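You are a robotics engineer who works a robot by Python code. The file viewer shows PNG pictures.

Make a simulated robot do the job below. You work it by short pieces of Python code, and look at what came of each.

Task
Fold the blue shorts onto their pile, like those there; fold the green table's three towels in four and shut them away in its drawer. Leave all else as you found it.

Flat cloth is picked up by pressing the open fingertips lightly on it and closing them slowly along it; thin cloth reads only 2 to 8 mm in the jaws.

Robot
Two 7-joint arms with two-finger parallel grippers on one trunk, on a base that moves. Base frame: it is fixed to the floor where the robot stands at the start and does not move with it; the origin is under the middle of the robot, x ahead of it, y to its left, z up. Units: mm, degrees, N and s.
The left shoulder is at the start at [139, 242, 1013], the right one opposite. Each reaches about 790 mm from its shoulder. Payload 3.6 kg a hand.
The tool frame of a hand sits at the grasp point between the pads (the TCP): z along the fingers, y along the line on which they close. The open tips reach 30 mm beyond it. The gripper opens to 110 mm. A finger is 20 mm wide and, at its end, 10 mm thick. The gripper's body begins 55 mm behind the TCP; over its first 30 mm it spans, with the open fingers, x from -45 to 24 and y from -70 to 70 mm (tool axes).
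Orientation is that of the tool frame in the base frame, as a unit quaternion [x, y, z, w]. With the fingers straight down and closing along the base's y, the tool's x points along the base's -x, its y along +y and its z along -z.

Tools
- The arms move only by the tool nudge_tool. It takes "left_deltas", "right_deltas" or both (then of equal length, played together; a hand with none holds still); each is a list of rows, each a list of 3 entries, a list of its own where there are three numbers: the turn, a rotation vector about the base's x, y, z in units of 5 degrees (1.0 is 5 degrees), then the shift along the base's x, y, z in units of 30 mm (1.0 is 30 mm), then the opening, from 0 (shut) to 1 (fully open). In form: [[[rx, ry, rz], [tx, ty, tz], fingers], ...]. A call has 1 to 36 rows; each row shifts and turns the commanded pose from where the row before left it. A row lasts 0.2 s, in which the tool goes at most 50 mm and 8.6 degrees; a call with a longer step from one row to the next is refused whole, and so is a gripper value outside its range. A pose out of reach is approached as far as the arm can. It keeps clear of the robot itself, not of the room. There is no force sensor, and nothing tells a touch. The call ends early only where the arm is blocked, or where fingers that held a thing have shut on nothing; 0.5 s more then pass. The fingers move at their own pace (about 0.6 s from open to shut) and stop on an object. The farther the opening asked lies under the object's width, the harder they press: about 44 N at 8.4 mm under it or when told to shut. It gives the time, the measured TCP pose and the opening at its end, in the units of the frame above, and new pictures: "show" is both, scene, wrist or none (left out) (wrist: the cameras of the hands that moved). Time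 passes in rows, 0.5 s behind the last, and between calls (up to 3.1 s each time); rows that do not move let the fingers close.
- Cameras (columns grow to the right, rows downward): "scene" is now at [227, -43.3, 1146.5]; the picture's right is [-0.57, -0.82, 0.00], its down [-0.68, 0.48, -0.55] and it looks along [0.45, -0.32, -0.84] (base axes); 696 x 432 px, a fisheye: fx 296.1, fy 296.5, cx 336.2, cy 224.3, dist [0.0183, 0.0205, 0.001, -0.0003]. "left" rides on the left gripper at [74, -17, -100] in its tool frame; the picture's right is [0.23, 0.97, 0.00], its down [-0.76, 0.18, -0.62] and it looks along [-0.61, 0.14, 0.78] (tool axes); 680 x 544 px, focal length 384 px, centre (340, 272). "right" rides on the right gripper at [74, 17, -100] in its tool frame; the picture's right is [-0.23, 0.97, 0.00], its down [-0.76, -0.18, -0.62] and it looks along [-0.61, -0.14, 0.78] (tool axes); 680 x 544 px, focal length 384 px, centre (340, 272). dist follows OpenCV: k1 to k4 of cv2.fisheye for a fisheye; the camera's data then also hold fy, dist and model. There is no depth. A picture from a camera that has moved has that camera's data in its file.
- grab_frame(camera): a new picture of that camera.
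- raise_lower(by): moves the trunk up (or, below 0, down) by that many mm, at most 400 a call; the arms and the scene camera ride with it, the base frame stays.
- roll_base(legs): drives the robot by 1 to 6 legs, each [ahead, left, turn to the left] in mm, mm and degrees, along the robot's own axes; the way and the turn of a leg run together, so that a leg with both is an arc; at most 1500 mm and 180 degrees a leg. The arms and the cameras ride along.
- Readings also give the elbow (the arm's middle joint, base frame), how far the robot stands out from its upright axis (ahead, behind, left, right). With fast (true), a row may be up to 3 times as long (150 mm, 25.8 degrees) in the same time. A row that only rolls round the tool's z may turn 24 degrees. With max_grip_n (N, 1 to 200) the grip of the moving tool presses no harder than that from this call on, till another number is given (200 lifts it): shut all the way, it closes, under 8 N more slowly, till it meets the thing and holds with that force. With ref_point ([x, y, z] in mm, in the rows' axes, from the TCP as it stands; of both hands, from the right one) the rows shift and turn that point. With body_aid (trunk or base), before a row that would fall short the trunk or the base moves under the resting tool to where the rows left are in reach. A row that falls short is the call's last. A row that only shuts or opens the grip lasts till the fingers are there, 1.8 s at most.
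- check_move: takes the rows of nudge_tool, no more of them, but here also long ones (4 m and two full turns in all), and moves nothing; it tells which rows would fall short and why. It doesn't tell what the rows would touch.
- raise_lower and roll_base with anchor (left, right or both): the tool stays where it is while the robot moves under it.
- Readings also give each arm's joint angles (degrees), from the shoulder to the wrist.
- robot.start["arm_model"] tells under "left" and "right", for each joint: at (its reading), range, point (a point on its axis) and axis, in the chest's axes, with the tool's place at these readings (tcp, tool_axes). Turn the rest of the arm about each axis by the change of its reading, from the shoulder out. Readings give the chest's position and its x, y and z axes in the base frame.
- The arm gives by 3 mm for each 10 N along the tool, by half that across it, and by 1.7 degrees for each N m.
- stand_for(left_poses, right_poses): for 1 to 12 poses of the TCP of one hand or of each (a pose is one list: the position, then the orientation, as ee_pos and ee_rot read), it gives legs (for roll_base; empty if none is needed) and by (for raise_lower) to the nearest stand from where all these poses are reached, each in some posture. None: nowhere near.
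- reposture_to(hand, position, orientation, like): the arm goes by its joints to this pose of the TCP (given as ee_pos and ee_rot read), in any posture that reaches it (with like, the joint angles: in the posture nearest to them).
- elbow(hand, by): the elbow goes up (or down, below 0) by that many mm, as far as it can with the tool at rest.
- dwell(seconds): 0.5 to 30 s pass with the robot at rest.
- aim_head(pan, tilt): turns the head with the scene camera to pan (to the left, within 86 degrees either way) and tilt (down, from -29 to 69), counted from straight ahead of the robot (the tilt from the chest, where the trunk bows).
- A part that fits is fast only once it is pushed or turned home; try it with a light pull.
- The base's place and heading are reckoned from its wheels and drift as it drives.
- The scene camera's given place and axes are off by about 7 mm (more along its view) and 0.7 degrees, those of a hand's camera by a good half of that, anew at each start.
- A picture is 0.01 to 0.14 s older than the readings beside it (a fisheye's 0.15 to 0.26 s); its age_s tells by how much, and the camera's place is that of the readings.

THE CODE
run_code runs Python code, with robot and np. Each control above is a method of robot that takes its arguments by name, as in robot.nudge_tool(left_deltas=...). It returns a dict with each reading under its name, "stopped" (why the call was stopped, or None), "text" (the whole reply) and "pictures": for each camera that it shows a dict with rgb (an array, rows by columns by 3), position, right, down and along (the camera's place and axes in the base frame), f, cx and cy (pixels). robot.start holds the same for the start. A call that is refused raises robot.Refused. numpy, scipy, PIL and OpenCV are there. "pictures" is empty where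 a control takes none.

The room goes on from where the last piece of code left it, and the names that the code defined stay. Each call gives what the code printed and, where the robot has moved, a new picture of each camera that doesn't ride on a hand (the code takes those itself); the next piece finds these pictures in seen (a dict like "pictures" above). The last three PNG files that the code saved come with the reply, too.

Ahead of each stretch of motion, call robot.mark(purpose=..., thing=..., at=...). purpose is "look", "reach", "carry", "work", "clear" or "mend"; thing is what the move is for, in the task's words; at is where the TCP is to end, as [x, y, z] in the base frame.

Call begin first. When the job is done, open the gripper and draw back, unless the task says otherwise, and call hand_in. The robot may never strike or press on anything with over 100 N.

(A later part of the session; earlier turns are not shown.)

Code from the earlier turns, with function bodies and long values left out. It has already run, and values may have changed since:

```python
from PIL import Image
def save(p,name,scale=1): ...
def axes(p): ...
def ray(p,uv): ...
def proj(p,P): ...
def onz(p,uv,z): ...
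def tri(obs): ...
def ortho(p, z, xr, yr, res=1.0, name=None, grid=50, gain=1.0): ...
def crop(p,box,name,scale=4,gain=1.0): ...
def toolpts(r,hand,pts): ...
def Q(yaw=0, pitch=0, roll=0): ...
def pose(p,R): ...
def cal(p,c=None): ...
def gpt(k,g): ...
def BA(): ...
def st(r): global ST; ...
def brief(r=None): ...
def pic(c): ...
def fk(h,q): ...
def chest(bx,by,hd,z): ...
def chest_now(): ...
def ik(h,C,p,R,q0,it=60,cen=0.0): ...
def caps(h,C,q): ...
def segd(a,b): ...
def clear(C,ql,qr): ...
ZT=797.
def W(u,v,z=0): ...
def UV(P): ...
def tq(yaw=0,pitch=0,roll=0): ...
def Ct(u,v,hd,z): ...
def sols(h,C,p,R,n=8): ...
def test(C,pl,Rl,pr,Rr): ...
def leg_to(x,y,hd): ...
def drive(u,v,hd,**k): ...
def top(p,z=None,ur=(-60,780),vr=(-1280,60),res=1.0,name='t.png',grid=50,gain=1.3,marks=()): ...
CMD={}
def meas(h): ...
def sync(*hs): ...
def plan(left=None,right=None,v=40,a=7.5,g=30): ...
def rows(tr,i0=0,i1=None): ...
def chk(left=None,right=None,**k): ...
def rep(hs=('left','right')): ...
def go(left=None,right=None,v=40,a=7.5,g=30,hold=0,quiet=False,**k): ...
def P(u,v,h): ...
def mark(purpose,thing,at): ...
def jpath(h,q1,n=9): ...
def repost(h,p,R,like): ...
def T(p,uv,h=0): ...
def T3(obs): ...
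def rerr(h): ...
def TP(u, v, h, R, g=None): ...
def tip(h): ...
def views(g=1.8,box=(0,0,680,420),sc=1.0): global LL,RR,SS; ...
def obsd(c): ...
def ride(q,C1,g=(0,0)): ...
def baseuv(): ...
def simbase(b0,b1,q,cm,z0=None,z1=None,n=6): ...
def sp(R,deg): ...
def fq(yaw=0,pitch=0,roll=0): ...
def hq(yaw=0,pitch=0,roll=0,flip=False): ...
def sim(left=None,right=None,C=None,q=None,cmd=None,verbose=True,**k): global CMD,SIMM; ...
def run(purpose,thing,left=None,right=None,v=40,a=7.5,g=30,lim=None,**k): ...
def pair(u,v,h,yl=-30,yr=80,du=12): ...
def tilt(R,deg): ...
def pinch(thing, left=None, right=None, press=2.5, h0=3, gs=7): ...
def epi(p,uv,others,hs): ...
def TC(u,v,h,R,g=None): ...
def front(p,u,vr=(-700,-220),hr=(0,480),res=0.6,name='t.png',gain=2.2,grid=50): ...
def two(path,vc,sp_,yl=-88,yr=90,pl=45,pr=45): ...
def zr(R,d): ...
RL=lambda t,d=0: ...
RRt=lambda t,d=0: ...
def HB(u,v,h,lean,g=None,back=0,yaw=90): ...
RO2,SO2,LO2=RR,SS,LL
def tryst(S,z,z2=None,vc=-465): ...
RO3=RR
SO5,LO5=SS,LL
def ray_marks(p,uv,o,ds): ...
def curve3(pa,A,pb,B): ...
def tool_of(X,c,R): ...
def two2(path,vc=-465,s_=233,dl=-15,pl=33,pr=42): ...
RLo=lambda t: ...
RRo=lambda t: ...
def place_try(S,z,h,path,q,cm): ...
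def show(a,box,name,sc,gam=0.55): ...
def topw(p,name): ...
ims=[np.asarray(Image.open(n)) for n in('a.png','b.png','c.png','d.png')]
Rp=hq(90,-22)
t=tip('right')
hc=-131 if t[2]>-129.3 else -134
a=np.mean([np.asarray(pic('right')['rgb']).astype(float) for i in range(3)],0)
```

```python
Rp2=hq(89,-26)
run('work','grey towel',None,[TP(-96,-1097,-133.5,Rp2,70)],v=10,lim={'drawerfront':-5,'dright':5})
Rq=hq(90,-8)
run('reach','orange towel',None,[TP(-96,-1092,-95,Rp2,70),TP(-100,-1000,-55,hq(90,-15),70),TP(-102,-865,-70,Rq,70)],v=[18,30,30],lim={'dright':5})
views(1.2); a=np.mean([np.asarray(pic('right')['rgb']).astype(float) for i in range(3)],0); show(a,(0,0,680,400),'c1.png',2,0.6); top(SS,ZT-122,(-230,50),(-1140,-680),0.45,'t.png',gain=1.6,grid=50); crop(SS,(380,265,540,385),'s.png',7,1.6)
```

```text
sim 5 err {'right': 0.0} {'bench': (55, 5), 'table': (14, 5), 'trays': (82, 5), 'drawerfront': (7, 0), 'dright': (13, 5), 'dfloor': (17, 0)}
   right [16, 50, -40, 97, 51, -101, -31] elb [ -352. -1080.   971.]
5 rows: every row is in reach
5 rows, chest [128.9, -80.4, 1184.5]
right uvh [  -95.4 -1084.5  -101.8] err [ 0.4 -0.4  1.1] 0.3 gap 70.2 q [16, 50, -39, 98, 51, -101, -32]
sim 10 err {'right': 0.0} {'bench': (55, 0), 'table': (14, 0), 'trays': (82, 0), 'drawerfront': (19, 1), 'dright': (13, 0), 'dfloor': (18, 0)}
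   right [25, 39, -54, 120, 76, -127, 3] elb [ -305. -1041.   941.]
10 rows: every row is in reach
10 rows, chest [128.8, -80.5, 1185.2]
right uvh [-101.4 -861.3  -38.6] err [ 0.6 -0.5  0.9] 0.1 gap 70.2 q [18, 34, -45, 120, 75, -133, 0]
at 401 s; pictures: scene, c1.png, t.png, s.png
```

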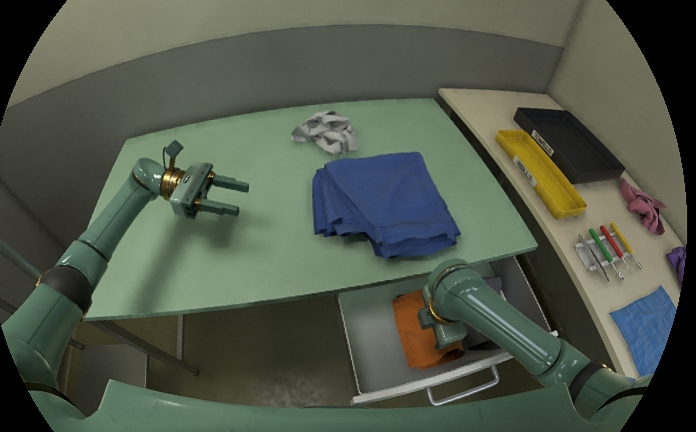

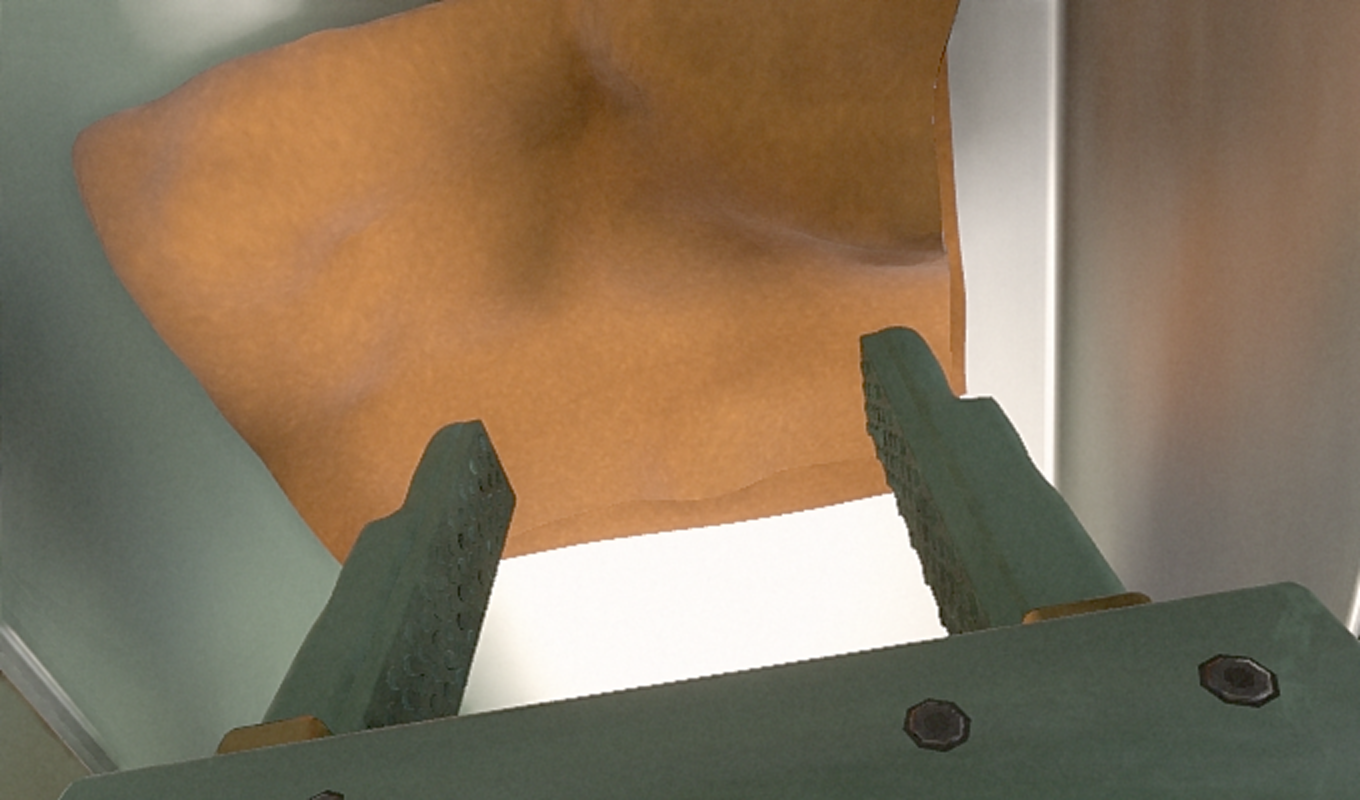

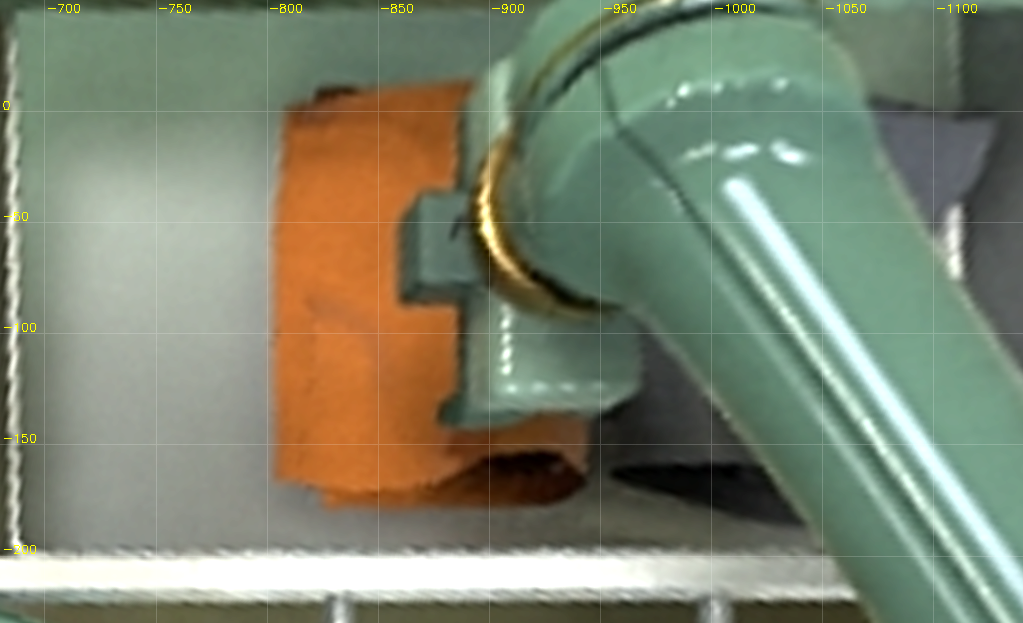

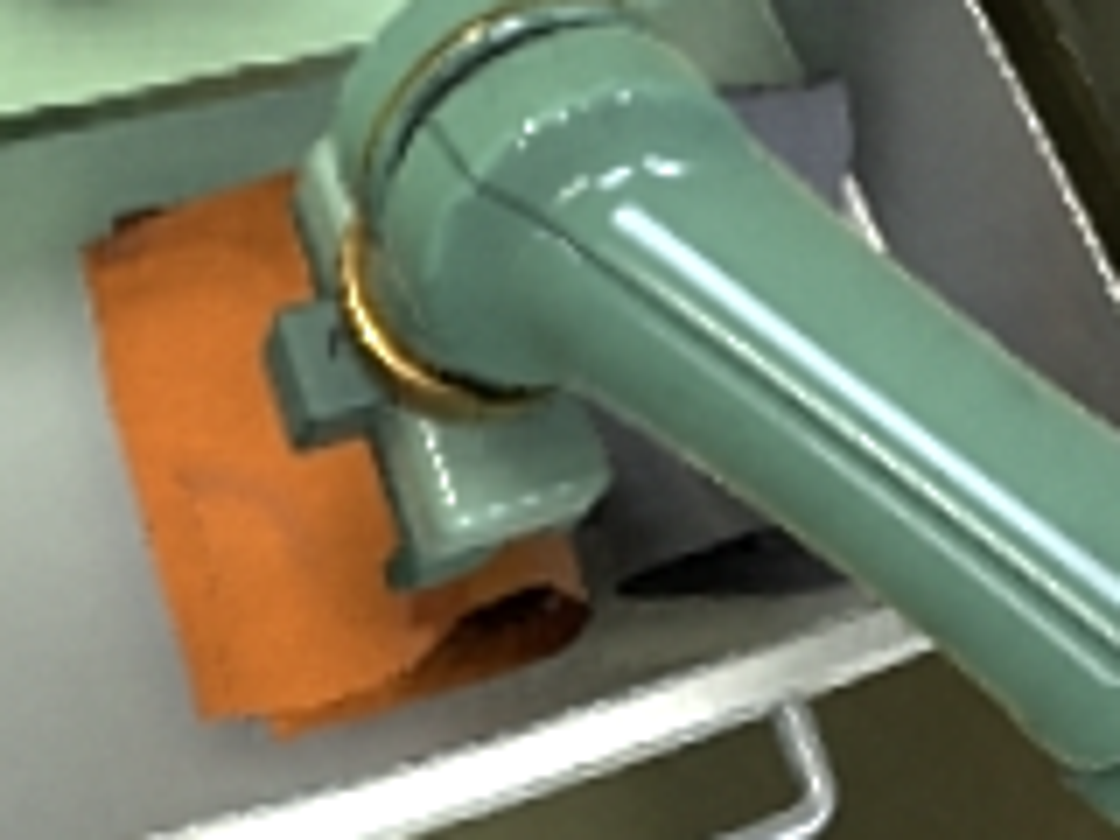

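```python
Rq=hq(90,-4)
run('work','orange towel',None,[TP(-104,-868,-121,Rq,74),TP(-104,-920,-126,Rq,74),TP(-104,-923,-131,Rq,74),TP(-102,-935,-131,Rq,74)],v=[18,14,6,8],lim={'drawerfront':-5})
print(tip('right'))
run('clear','orange towel',None,[TP(-101,-935,-80,Rq,70),TC(-90,-990,110,hq(80,0),50),TC(20,-1040,260,hq(35,25),40)],v=[20,36,42],lim={'drawerfront':-5})
views(1.2); top(SS,ZT-122,(-230,50),(-1140,-680),0.45,'t.png',gain=1.6,grid=50); crop(SS,(380,265,540,385),'s.png',7,1.6)
```

```text
sim 10 err {'right': 0.0} {'bench': (113, 10), 'table': (21, 10), 'drawerfront': (10, 3), 'dright': (90, 10), 'dfloor': (18, 9)}
   right [18, 46, -47, 108, 65, -99, -24] elb [ -341. -1066.   958.]
10 rows: every row is in reach
10 rows, chest [128.9, -80.5, 1184.6]
right uvh [-101.8 -933.4 -100.6] err [ 0.2 -0.5  0.3] 0.2 gap 73.3 q [14, 43, -40, 108, 64, -103, -26]
[-101.8 -935.4 -130.7]
sim 15 err {'right': 0.0} {'bench': (112, 3), 'table': (21, 2), 'drawerfront': (12, 0), 'dright': (90, 0), 'dfloor': (18, 0)}
   right [62, 72, -32, 109, 129, -110, 22] elb [ -312. -1154.  1137.]
15 rows: every row is in reach
15 rows, chest [128.7, -80.6, 1183.9]
right uvh [   10.4 -1047.8   287.3] err [ 0.6 -0.7  0.6] 0.3 gap 41.3 q [56, 68, -22, 109, 130, -118, 26]
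at 407 s; pictures: scene, w.png, t.png, s.png
```

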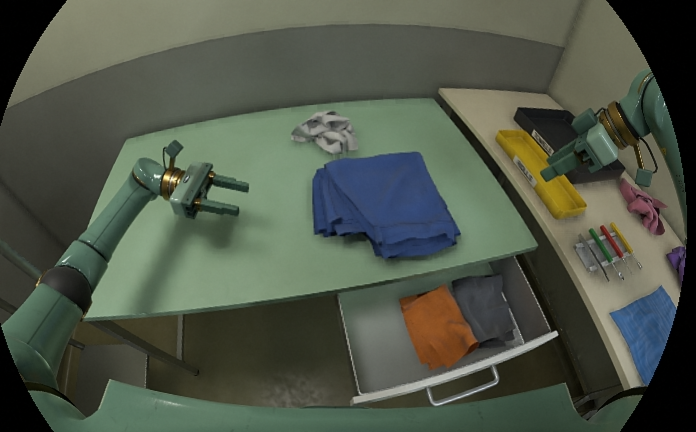

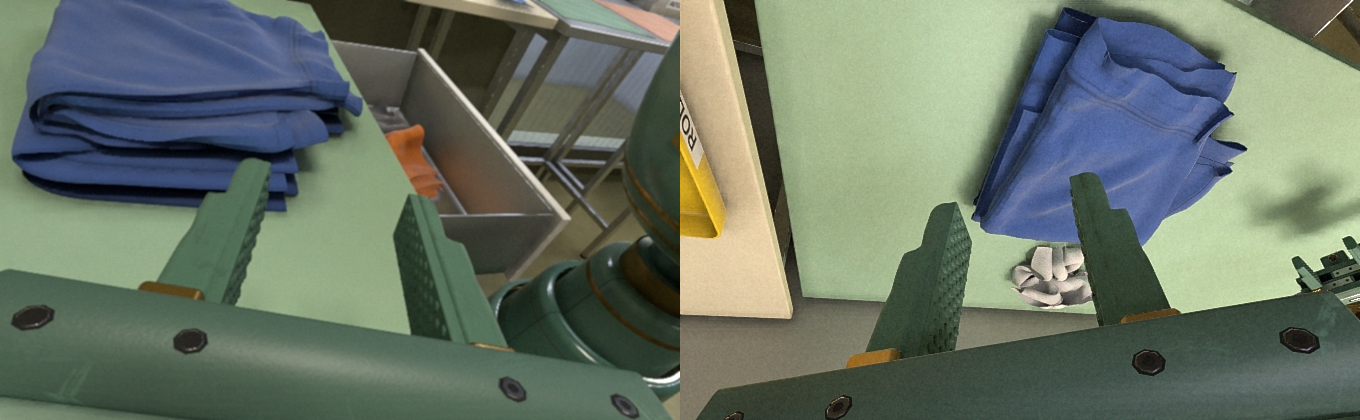

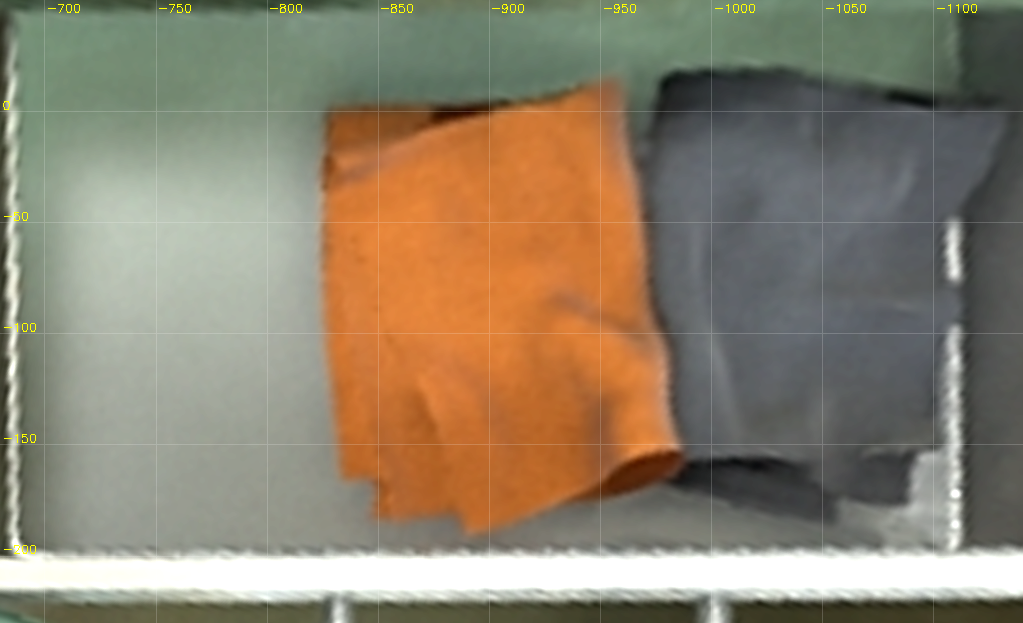

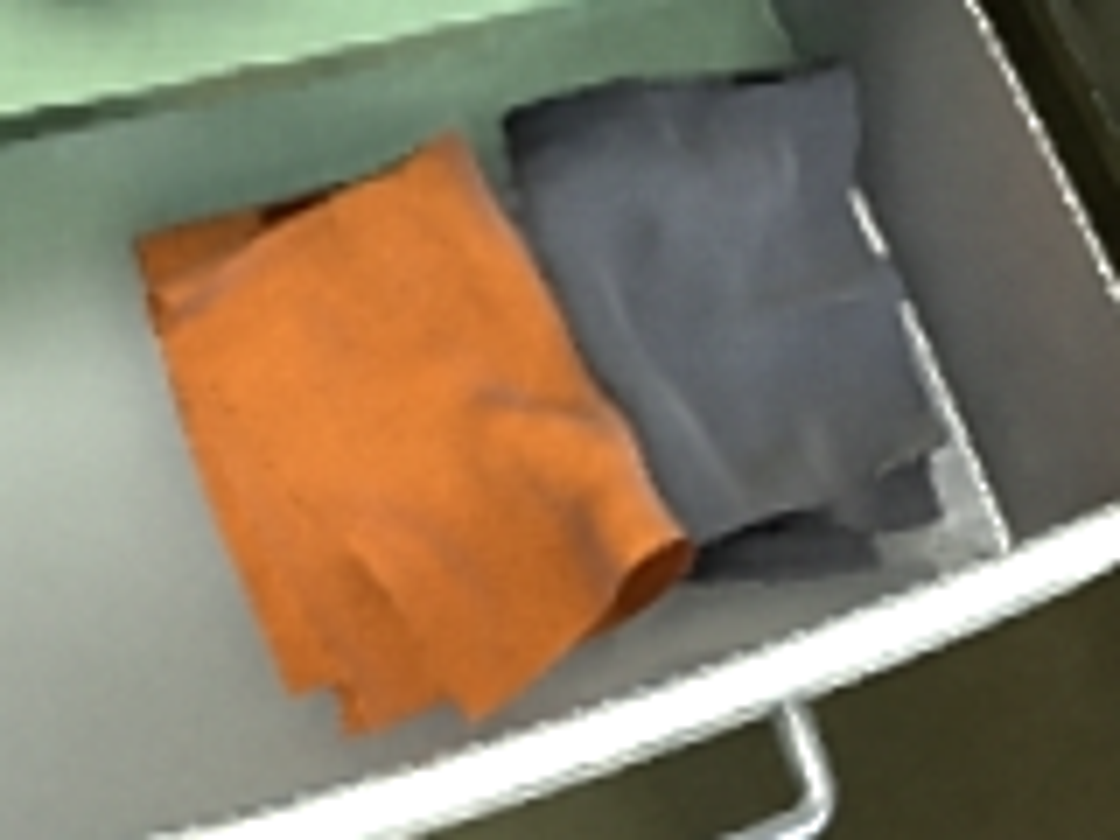

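```python
Rs=hq(90,-5,28)
run('mend','orange towel',None,[TC(-90,-960,90,hq(75,0,14),10),TC(-150,-910,-60,Rs,0),TC(-153,-905,-108,Rs,0),TC(-153,-905,-123,Rs,0),TC(-141,-870,-123,Rs,0),TC(-140,-870,-85,Rs,0)],v=[42,32,18,8,9,15])
views(1.2); top(SS,ZT-122,(-230,50),(-1140,-680),0.45,'t.png',gain=1.6,grid=50); a=np.mean([np.asarray(pic('right')['rgb']).astype(float) for i in range(3)],0); show(a,(0,0,680,400),'c1.png',2,0.7); top(RR,ZT-128,(-230,50),(-1030,-760),0.35,'s.png',gain=1.3,grid=20)
```

```text
sim 24 err {'right': 0.0} {'table': (17, 22), 'drawerfront': (14, 17), 'dfloor': (24, 21)}
   right [55, 41, -86, 102, 109, -116, 0] elb [ -211. -1060.  1005.]
24 rows: every row is in reach
24 rows, chest [129.1, -80.5, 1184.2]
right uvh [-126.1 -868.1  -58.9] err [ 0.1 -0.7  0.2] 0.2 gap 0.0 q [36, 36, -60, 102, 111, -140, 9]
at 412 s; pictures: scene, t.png, c1.png, s.png
```

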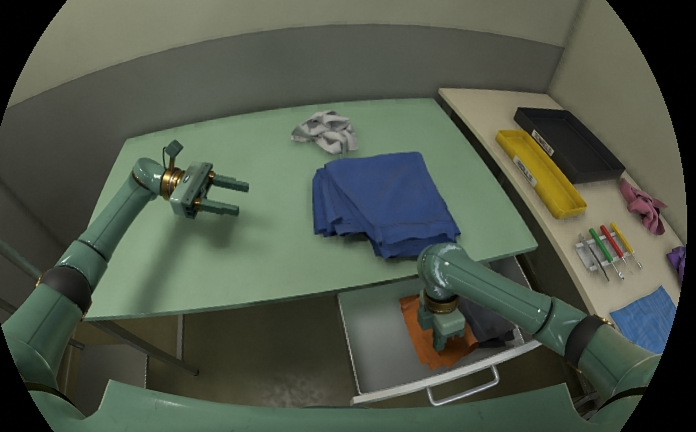

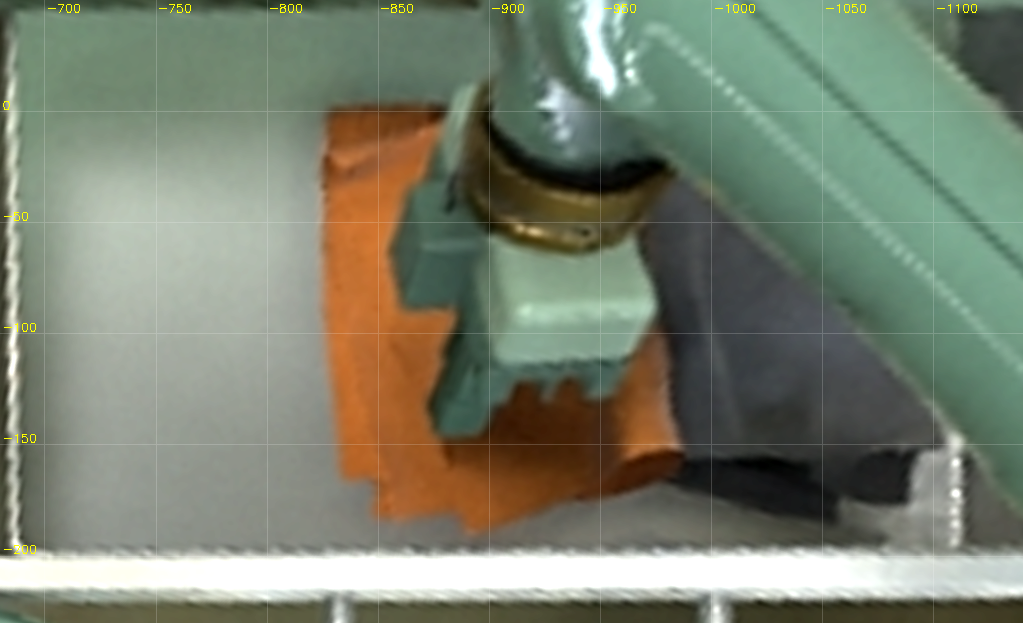

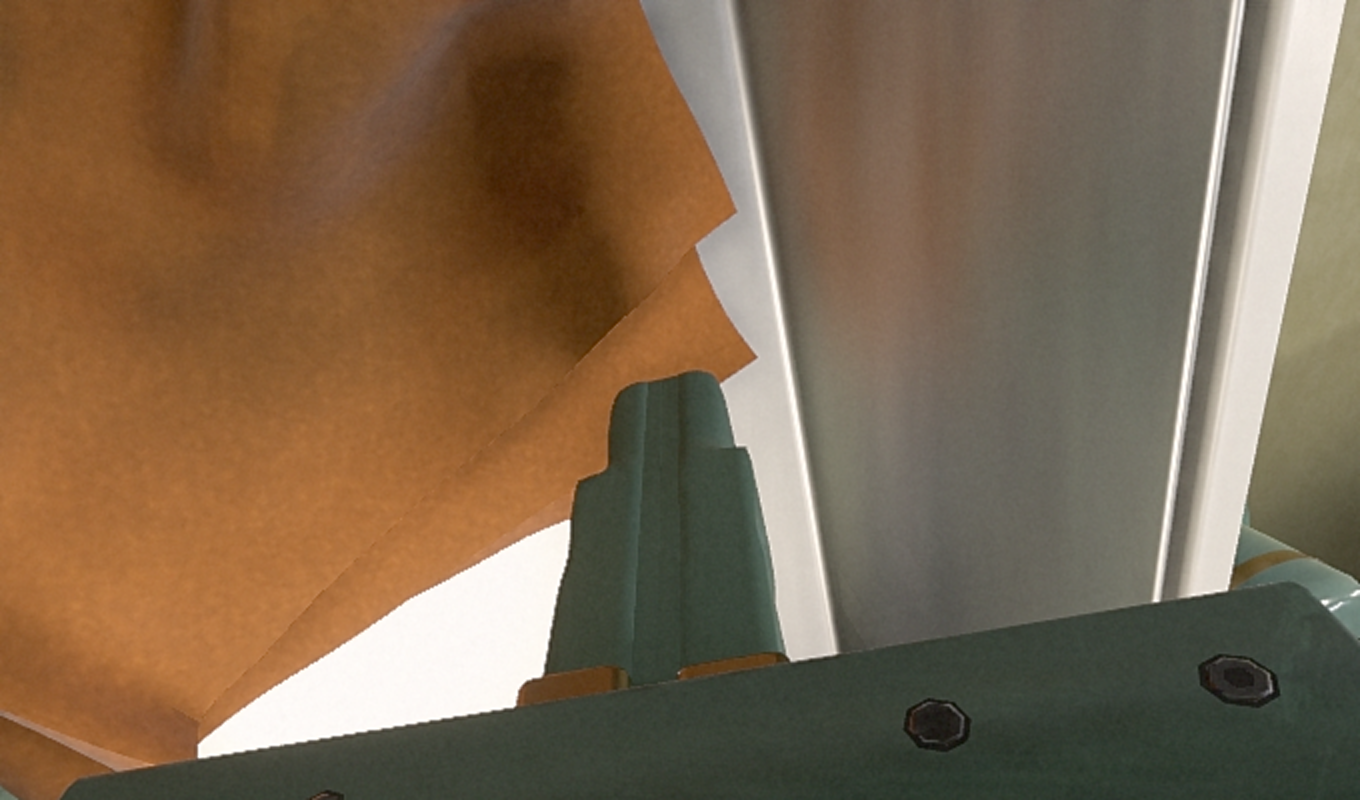

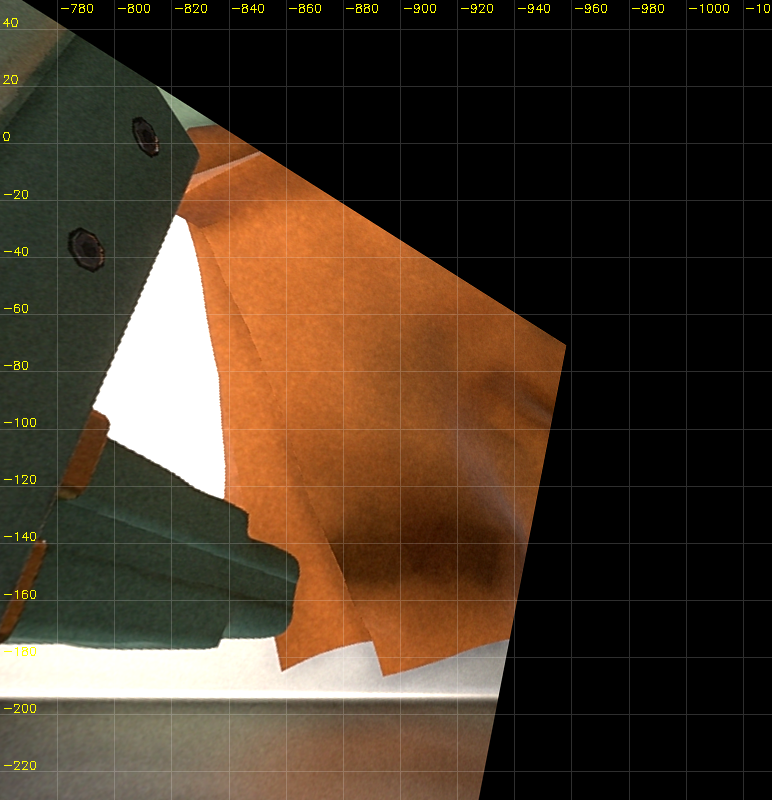

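```python
run('mend','orange towel',None,[TC(-156,-903,-108,Rs,0),TC(-156,-903,-127,Rs,0),TC(-150,-885,-127,Rs,0)],v=[18,8,7])
print(UV(meas('right')[0])-UV(CMD['right'][0]))
views(1.2); top(SS,ZT-122,(-230,50),(-1140,-680),0.45,'t.png',gain=1.6,grid=50); top(RR,ZT-128,(-230,50),(-1030,-760),0.35,'s.png',gain=1.3,grid=20)
```

```text
sim 8 err {'right': 0.0} {'table': (17, 0), 'drawerfront': (11, 5), 'dfloor': (20, 8)}
   right [41, 39, -74, 96, 101, -119, -6] elb [ -247. -1047.   967.]
8 rows: every row is in reach
8 rows, chest [129.0, -80.6, 1184.6]
right uvh [-136.4 -883.5 -101.2] err [-0.2 -1.1 -0.1] 0.2 gap 0.0 q [29, 34, -55, 96, 99, -135, -3]
[-0.20378977 -1.0644835  -0.14783747]
at 414 s; pictures: scene, w.png, t.png, s.png
```

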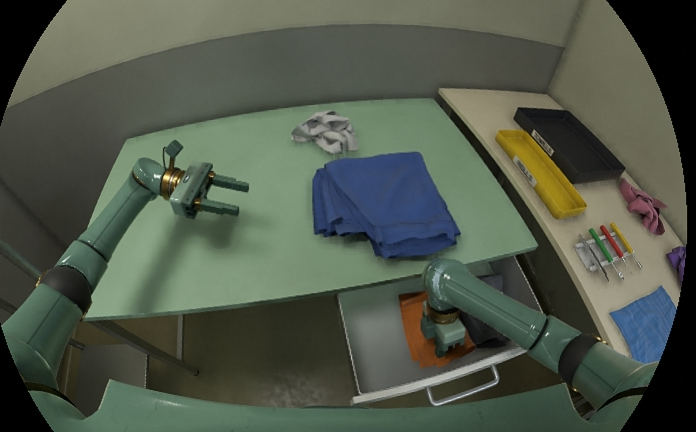

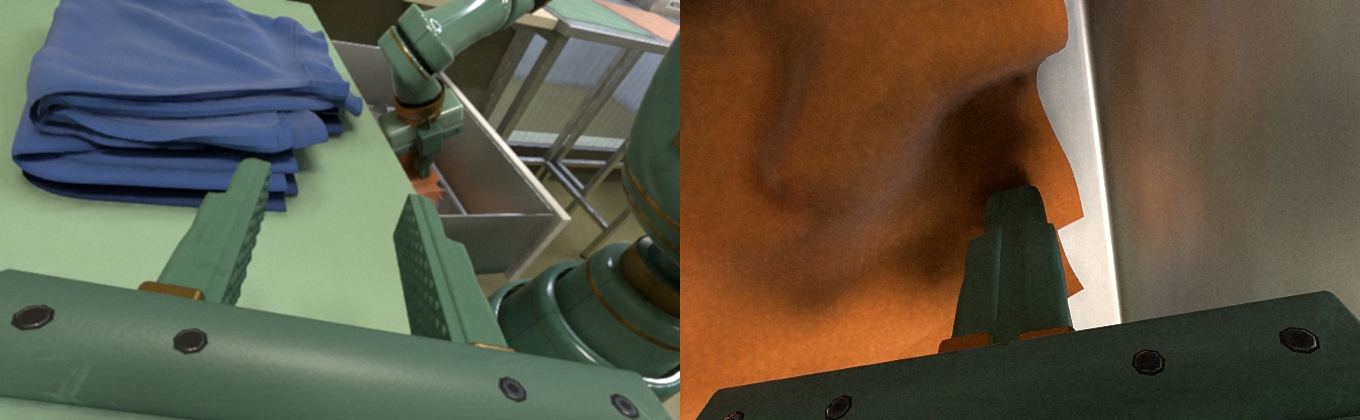

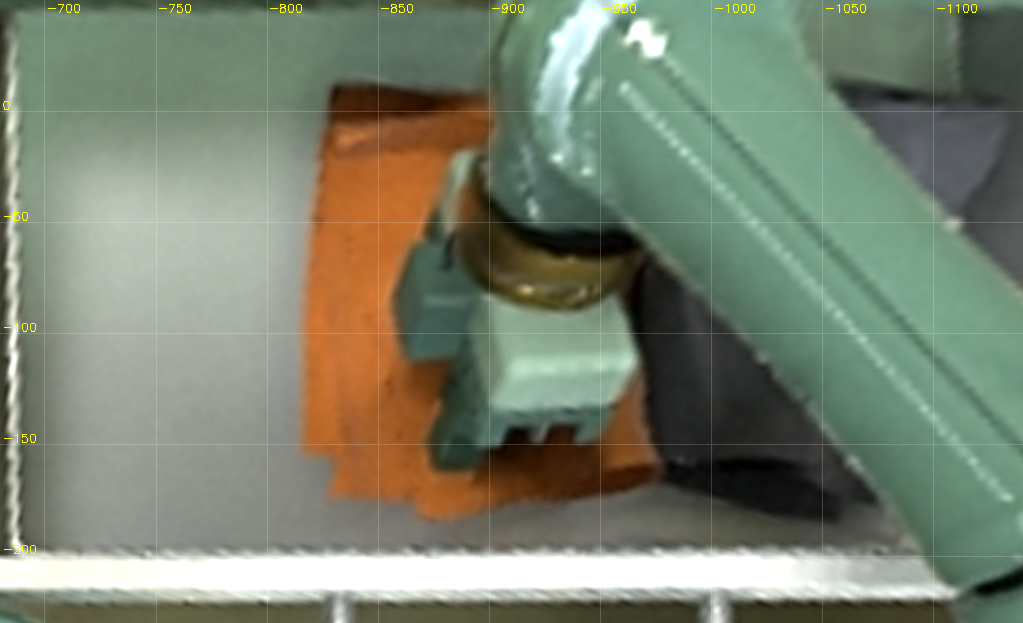

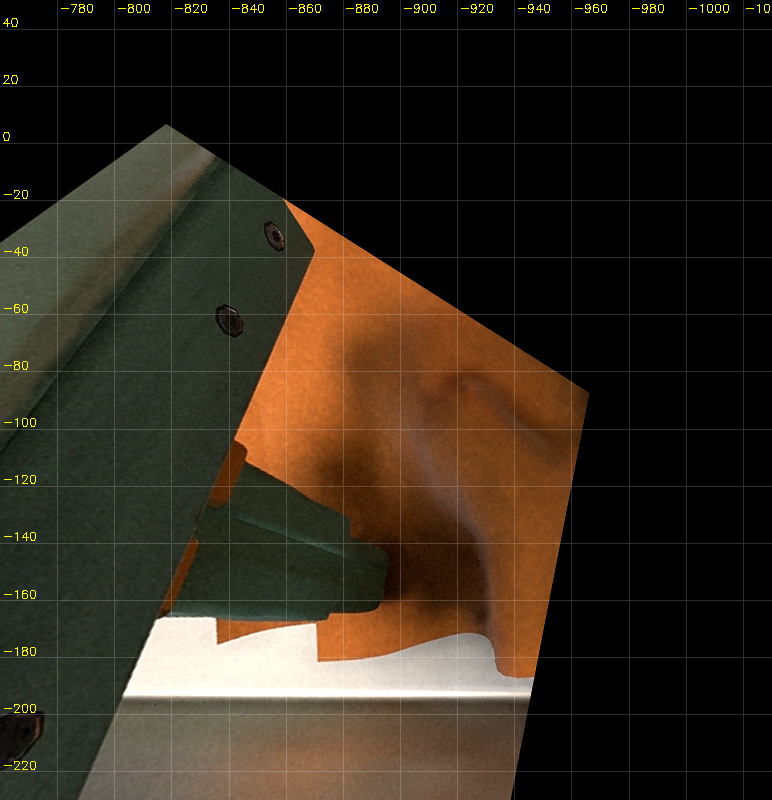

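```python
Rt=hq(0,-28,-2)
run('mend','orange towel',None,[TC(-148,-883,-85,Rs,8),TC(-135,-865,-55,hq(45,-20,18),30),TP(-143,-852,-90,Rt,42),TP(-143,-852,-120,Rt,42),TP(-143,-852,-133,Rt,42)],v=[16,25,20,14,7],a=8)
print(tip('right'),rerr('right'))
views(1.2); top(SS,ZT-122,(-230,50),(-1140,-680),0.45,'t.png',gain=1.6,grid=50); top(RR,ZT-130,(-230,50),(-1030,-760),0.35,'s.png',gain=1.5,grid=20)
```

```text
sim 19 err {'right': 0.0} {'table': (16, 19), 'drawerfront': (16, 0), 'dleft': (86, 16), 'dfloor': (18, 19)}
   right [53, 37, -90, 94, 104, -104, 83] elb [ -206. -1044.   992.]
19 rows: every row is in reach
19 rows, chest [129.0, -80.5, 1184.6]
right uvh [-128.8 -851.3 -102.4] err [ 0.4 -0.2  0.2] 0.3 gap 41.9 q [39, 35, -70, 94, 101, -120, 86]
[-142.6 -852.  -132.8] [0.3  0.02 0.01]
at 418 s; pictures: scene, w.png, t.png, s.png
```

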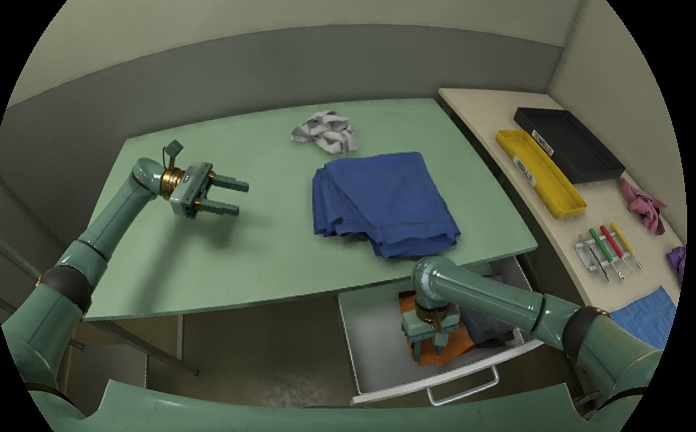

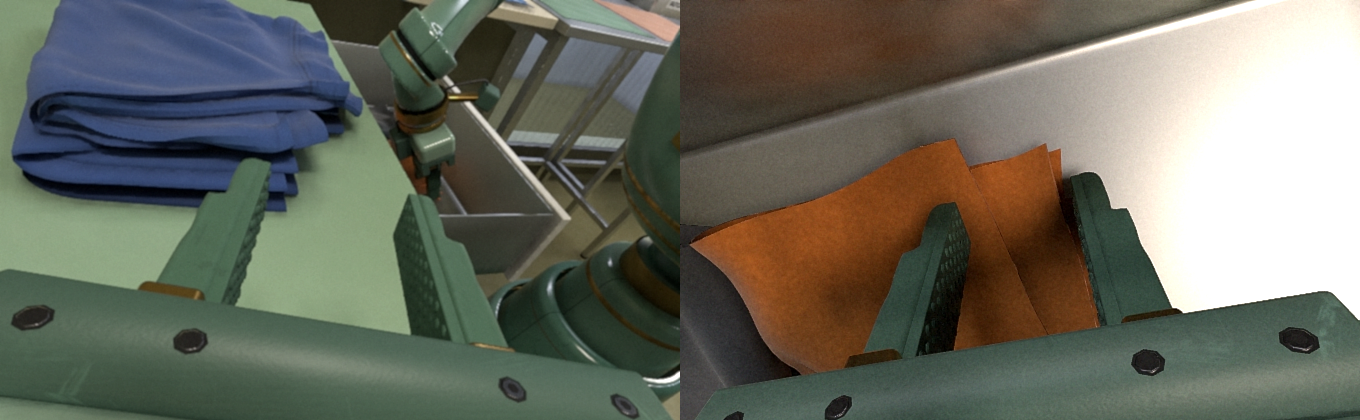

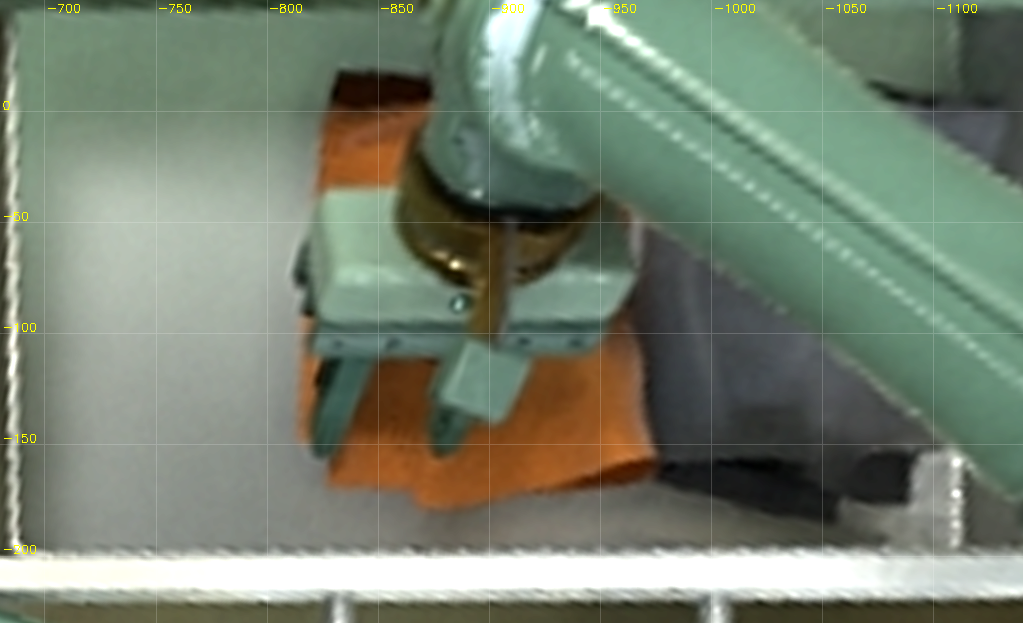

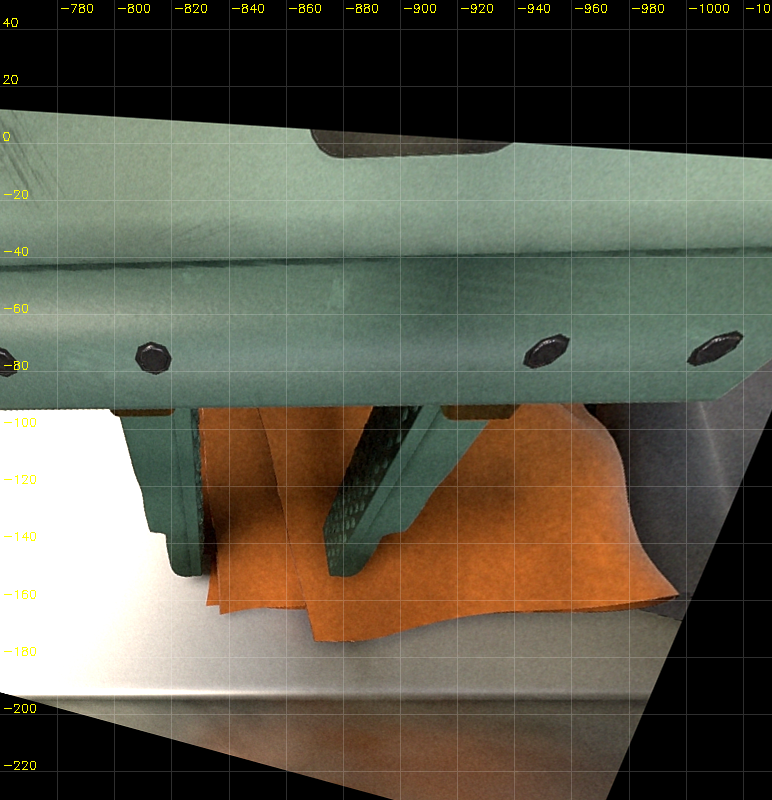

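```python
run('mend','orange towel',None,[TP(-146,-855,-124,Rt,38),TP(-148,-859,-124,Rt,34),TP(-148,-859,-136,Rt,34)],v=[9,9,7],g=15,lim={'drawerfront':-5})
print(tip('right'))
go(None,[TP(-148,-846,-136,Rt,8)],g=6)
print(tip('right'),ST['right_finger_gap']); R1=pic('right')
run('mend','orange towel',None,[TP(-146,-846,-128,Rt,14),TP(-135,-850,-75,Rt,14)],v=[6,18],lim={'drawerfront':-5})
views(1.2); top(R1,ZT-130,(-230,-60),(-1030,-760),0.35,'t.png',gain=1.5,grid=20); top(RR,ZT-130,(-230,50),(-1030,-760),0.35,'s.png',gain=1.5,grid=20)
```

```text
sim 4 err {'right': 0.0} {'table': (17, 0), 'drawerfront': (29, 4), 'dleft': (86, 0), 'dfloor': (15, 4)}
   right [42, 37, -75, 94, 101, -115, 84] elb [ -240. -1039.   964.]
4 rows: every row is in reach
4 rows, chest [128.6, -80.3, 1184.7]
right uvh [-133.4 -858.9 -103.2] err [ 0.7 -0.8  2.4] 0.2 gap 32.0 q [39, 36, -70, 95, 101, -119, 85]
[-147.3 -859.8 -133.6]
5 rows, chest [128.6, -80.4, 1184.6]
right uvh [-132.7 -846.2 -102.8] err [ 1.4 -1.1  2.8] 0.4 gap 7.7 q [40, 35, -71, 94, 101, -120, 87]
[-146.6 -847.2 -133.2] 7.7
sim 5 err {'right': 0.0} {'table': (19, 0), 'drawerfront': (29, 0), 'dleft': (80, 0), 'dfloor': (15, 0)}
   right [51, 39, -79, 103, 112, -120, 94] elb [ -215. -1054.   996.]
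5 rows: every row is in reach
5 rows, chest [129.1, -80.5, 1184.7]
right uvh [-121.1 -849.6  -43.9] err [ 0.1 -0.5  0.7] 0.1 gap 13.8 q [46, 39, -73, 103, 113, -126, 96]
at 422 s; pictures: scene, w.png, t.png, s.png
```

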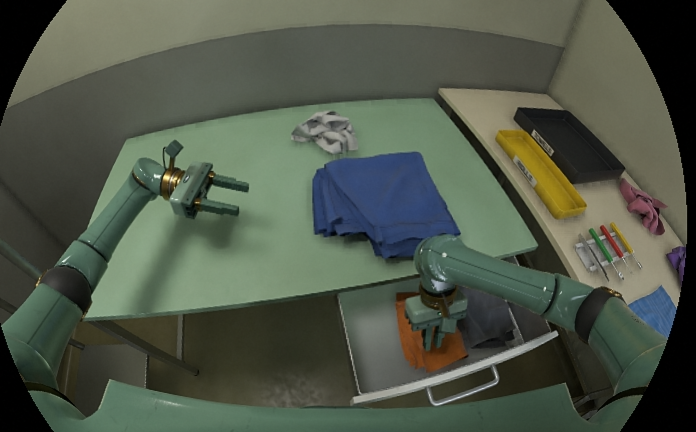

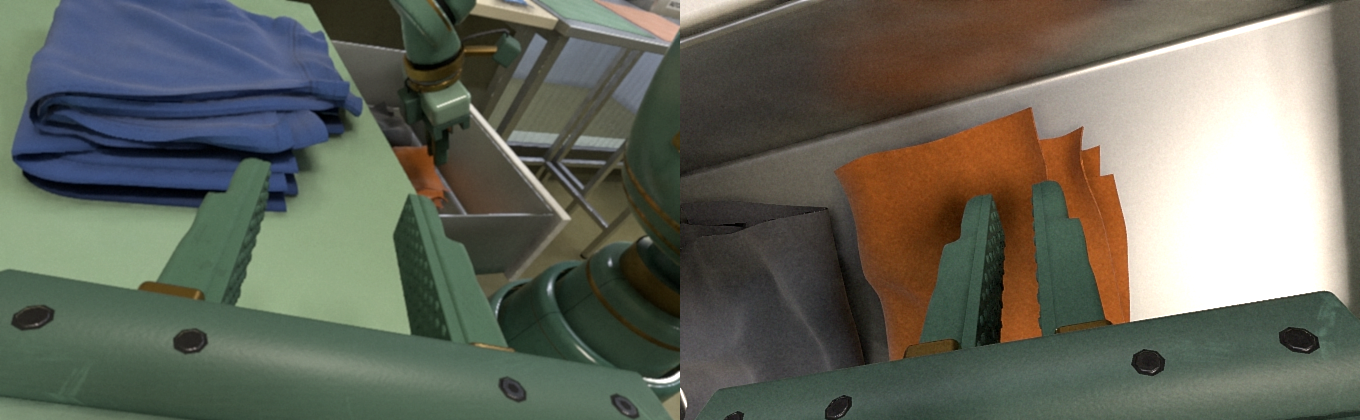

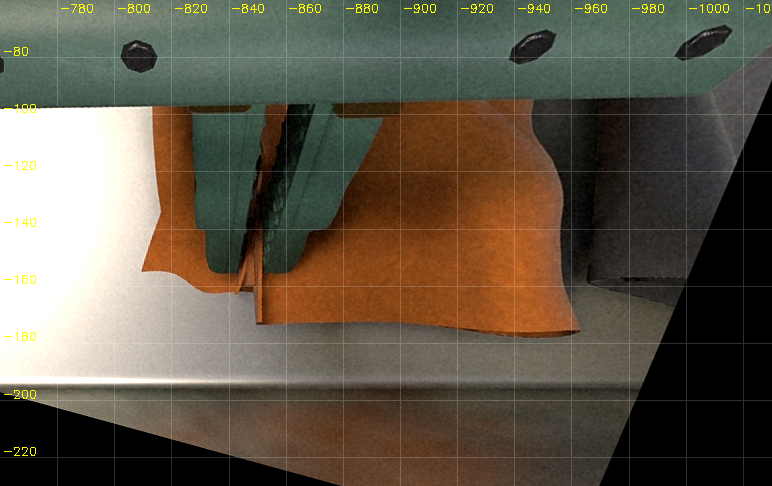

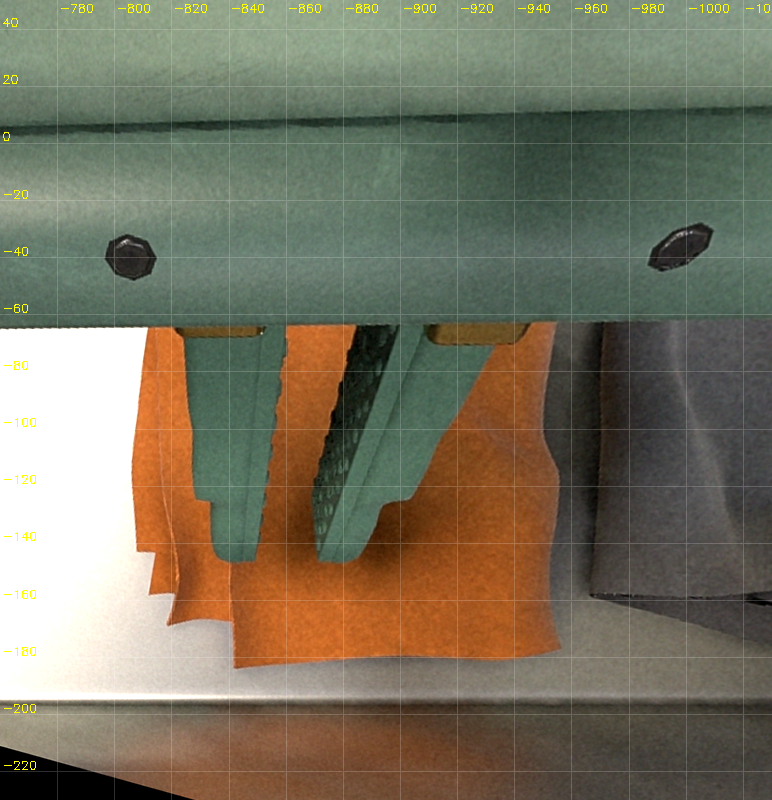

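```python
Rt2=hq(0,-28,1)
run('mend','orange towel',None,[TP(-156,-848,-115,Rt2,26),TP(-157,-848,-132,Rt2,26)],v=[16,7],lim={'drawerfront':-5})
print(tip('right')); R0=pic('right')
go(None,[TP(-157,-859,-132,Rt2,0)],g=6,hold=1)
print(tip('right'),ST['right_finger_gap']); R1=pic('right')
if ST['right_finger_gap']>1: run('mend','orange towel',None,[TP(-150,-853,-105,Rt2,0)],v=10,lim={'drawerfront':-5})
print(ST['right_finger_gap'])
views(1.2); Image.fromarray(np.concatenate([np.clip(np.asarray(p['rgb'])[60:340,150:520]*1.5,0,255).astype(np.uint8) for p in(R0,R1,RR)],1)).save('t.png'); top(RR,ZT-130,(-230,50),(-1030,-760),0.35,'s.png',gain=1.5,grid=20)
```

```text
sim 6 err {'right': 0.0} {'table': (29, 6), 'drawerfront': (26, 6), 'dleft': (86, 2), 'dfloor': (19, 6)}
   right [42, 38, -77, 97, 101, -111, 83] elb [ -242. -1045.   968.]
6 rows: every row is in reach
6 rows, chest [128.9, -80.5, 1184.7]
right uvh [-142.6 -849.1 -101.1] err [ 0.5 -0.7  0.4] 0.3 gap 24.6 q [37, 37, -70, 97, 100, -117, 84]
[-156.4 -848.8 -131.6]
6 rows, chest [128.8, -80.6, 1185.0]
right uvh [-142.8 -860.4 -100.9] err [ 0.3 -0.9  0.6] 0.2 gap 1.8 q [36, 38, -68, 97, 100, -118, 83]
[-156.6 -859.9 -131.4] 1.8
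sim 3 err {'right': 0.0} {'table': (29, 0), 'drawerfront': (26, 0), 'dleft': (92, 3), 'dfloor': (19, 0)}
   right [42, 40, -73, 101, 106, -118, 87] elb [ -245. -1051.   973.]
3 rows: every row is in reach
3 rows, chest [128.9, -80.6, 1185.0]
right uvh [-135.4 -854.4  -74.2] err [ 0.7 -0.9  0.3] 0.2 gap 1.8 q [40, 39, -69, 101, 106, -121, 88]
1.8
at 426 s; pictures: scene, w.png, t.png, s.png
```

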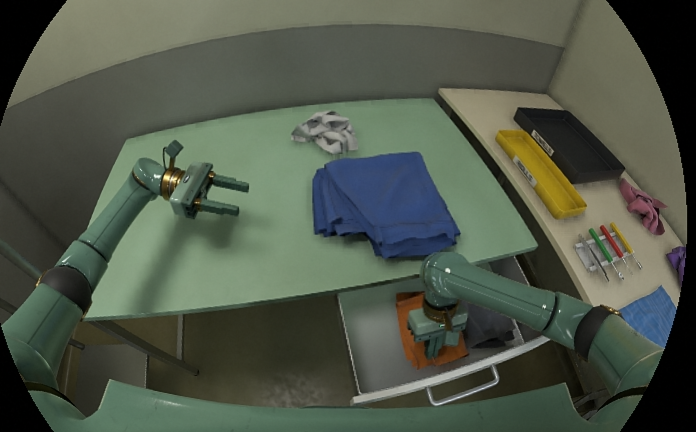

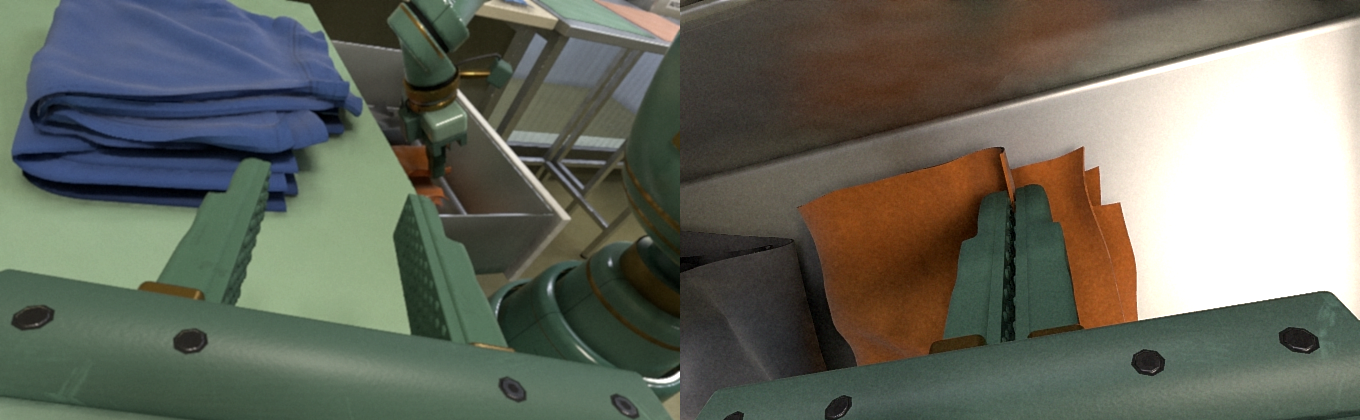

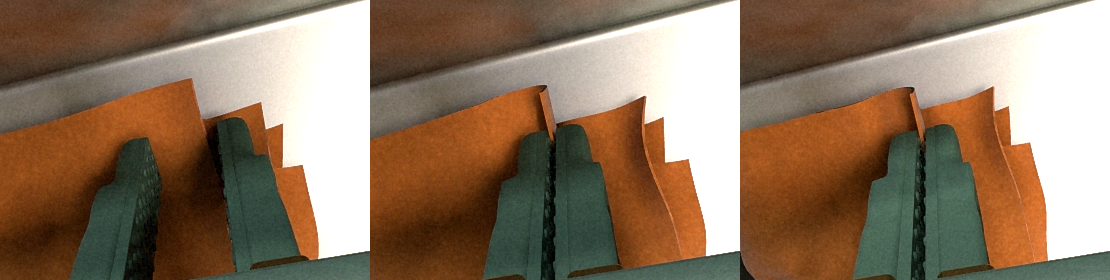

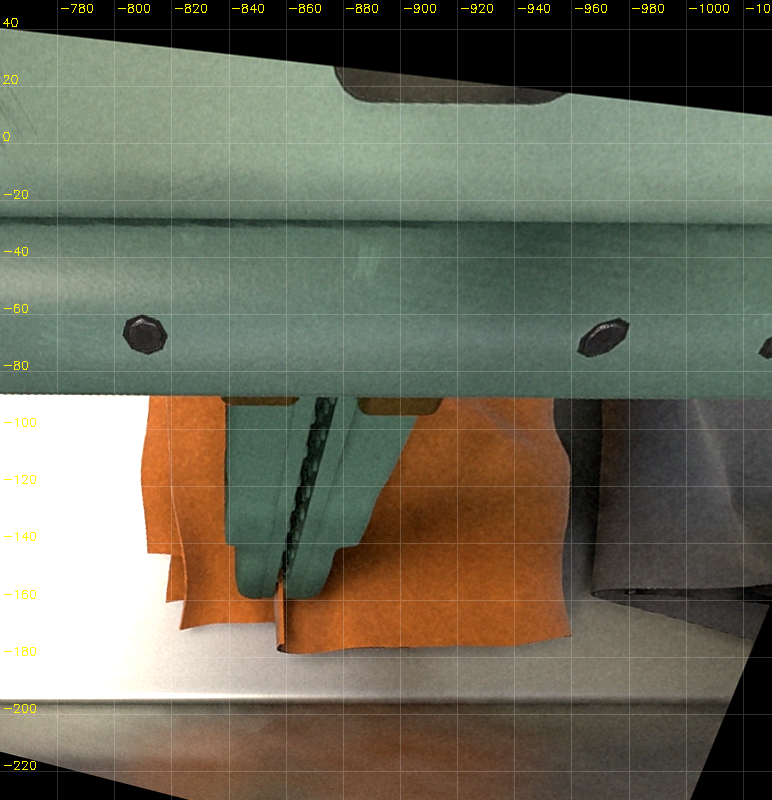

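```python
Rt3=hq(-4,-26,-8)
run('mend','orange towel',None,[TP(-136,-836,-104,Rt3,0),TP(-131,-828,-122,Rt3,0)],v=9,lim={'drawerfront':-5})
R1=pic('right')
run('clear','orange towel',None,[TP(-131,-822,-123,Rt3,12),TP(-131,-808,-122,Rt3,14),TP(-130,-825,-70,Rt2,14)],v=[8,8,18],g=8)
views(1.2); top(R1,ZT-130,(-230,-60),(-1030,-760),0.35,'t.png',gain=1.5,grid=20); top(RR,ZT-130,(-230,50),(-1030,-760),0.35,'s.png',gain=1.5,grid=20)
```

```text
sim 6 err {'right': 0.0} {'table': (15, 6), 'drawerfront': (34, 0), 'dleft': (57, 6), 'dfloor': (29, 6)}
   right [49, 32, -82, 94, 103, -116, 98] elb [ -205. -1019.   970.]
6 rows: every row is in reach
6 rows, chest [128.8, -80.5, 1185.0]
right uvh [-117.8 -825.6  -91. ] err [ 0.1 -0.4  0.7] 0.2 gap 1.8 q [43, 31, -75, 95, 102, -124, 100]
sim 7 err {'right': 0.0} {'table': (15, 3), 'drawerfront': (47, 3), 'dleft': (40, 4), 'dfloor': (28, 1)}
   right [53, 37, -81, 103, 113, -117, 93] elb [ -204. -1046.   997.]
7 rows: every row is in reach
7 rows, chest [129.0, -80.6, 1184.5]
right uvh [-116.  -826.5  -38.8] err [ 0.1 -1.   0.7] 0.2 gap 13.6 q [46, 36, -71, 103, 114, -126, 97]
at 430 s; pictures: scene, w.png, t.png, s.png
```

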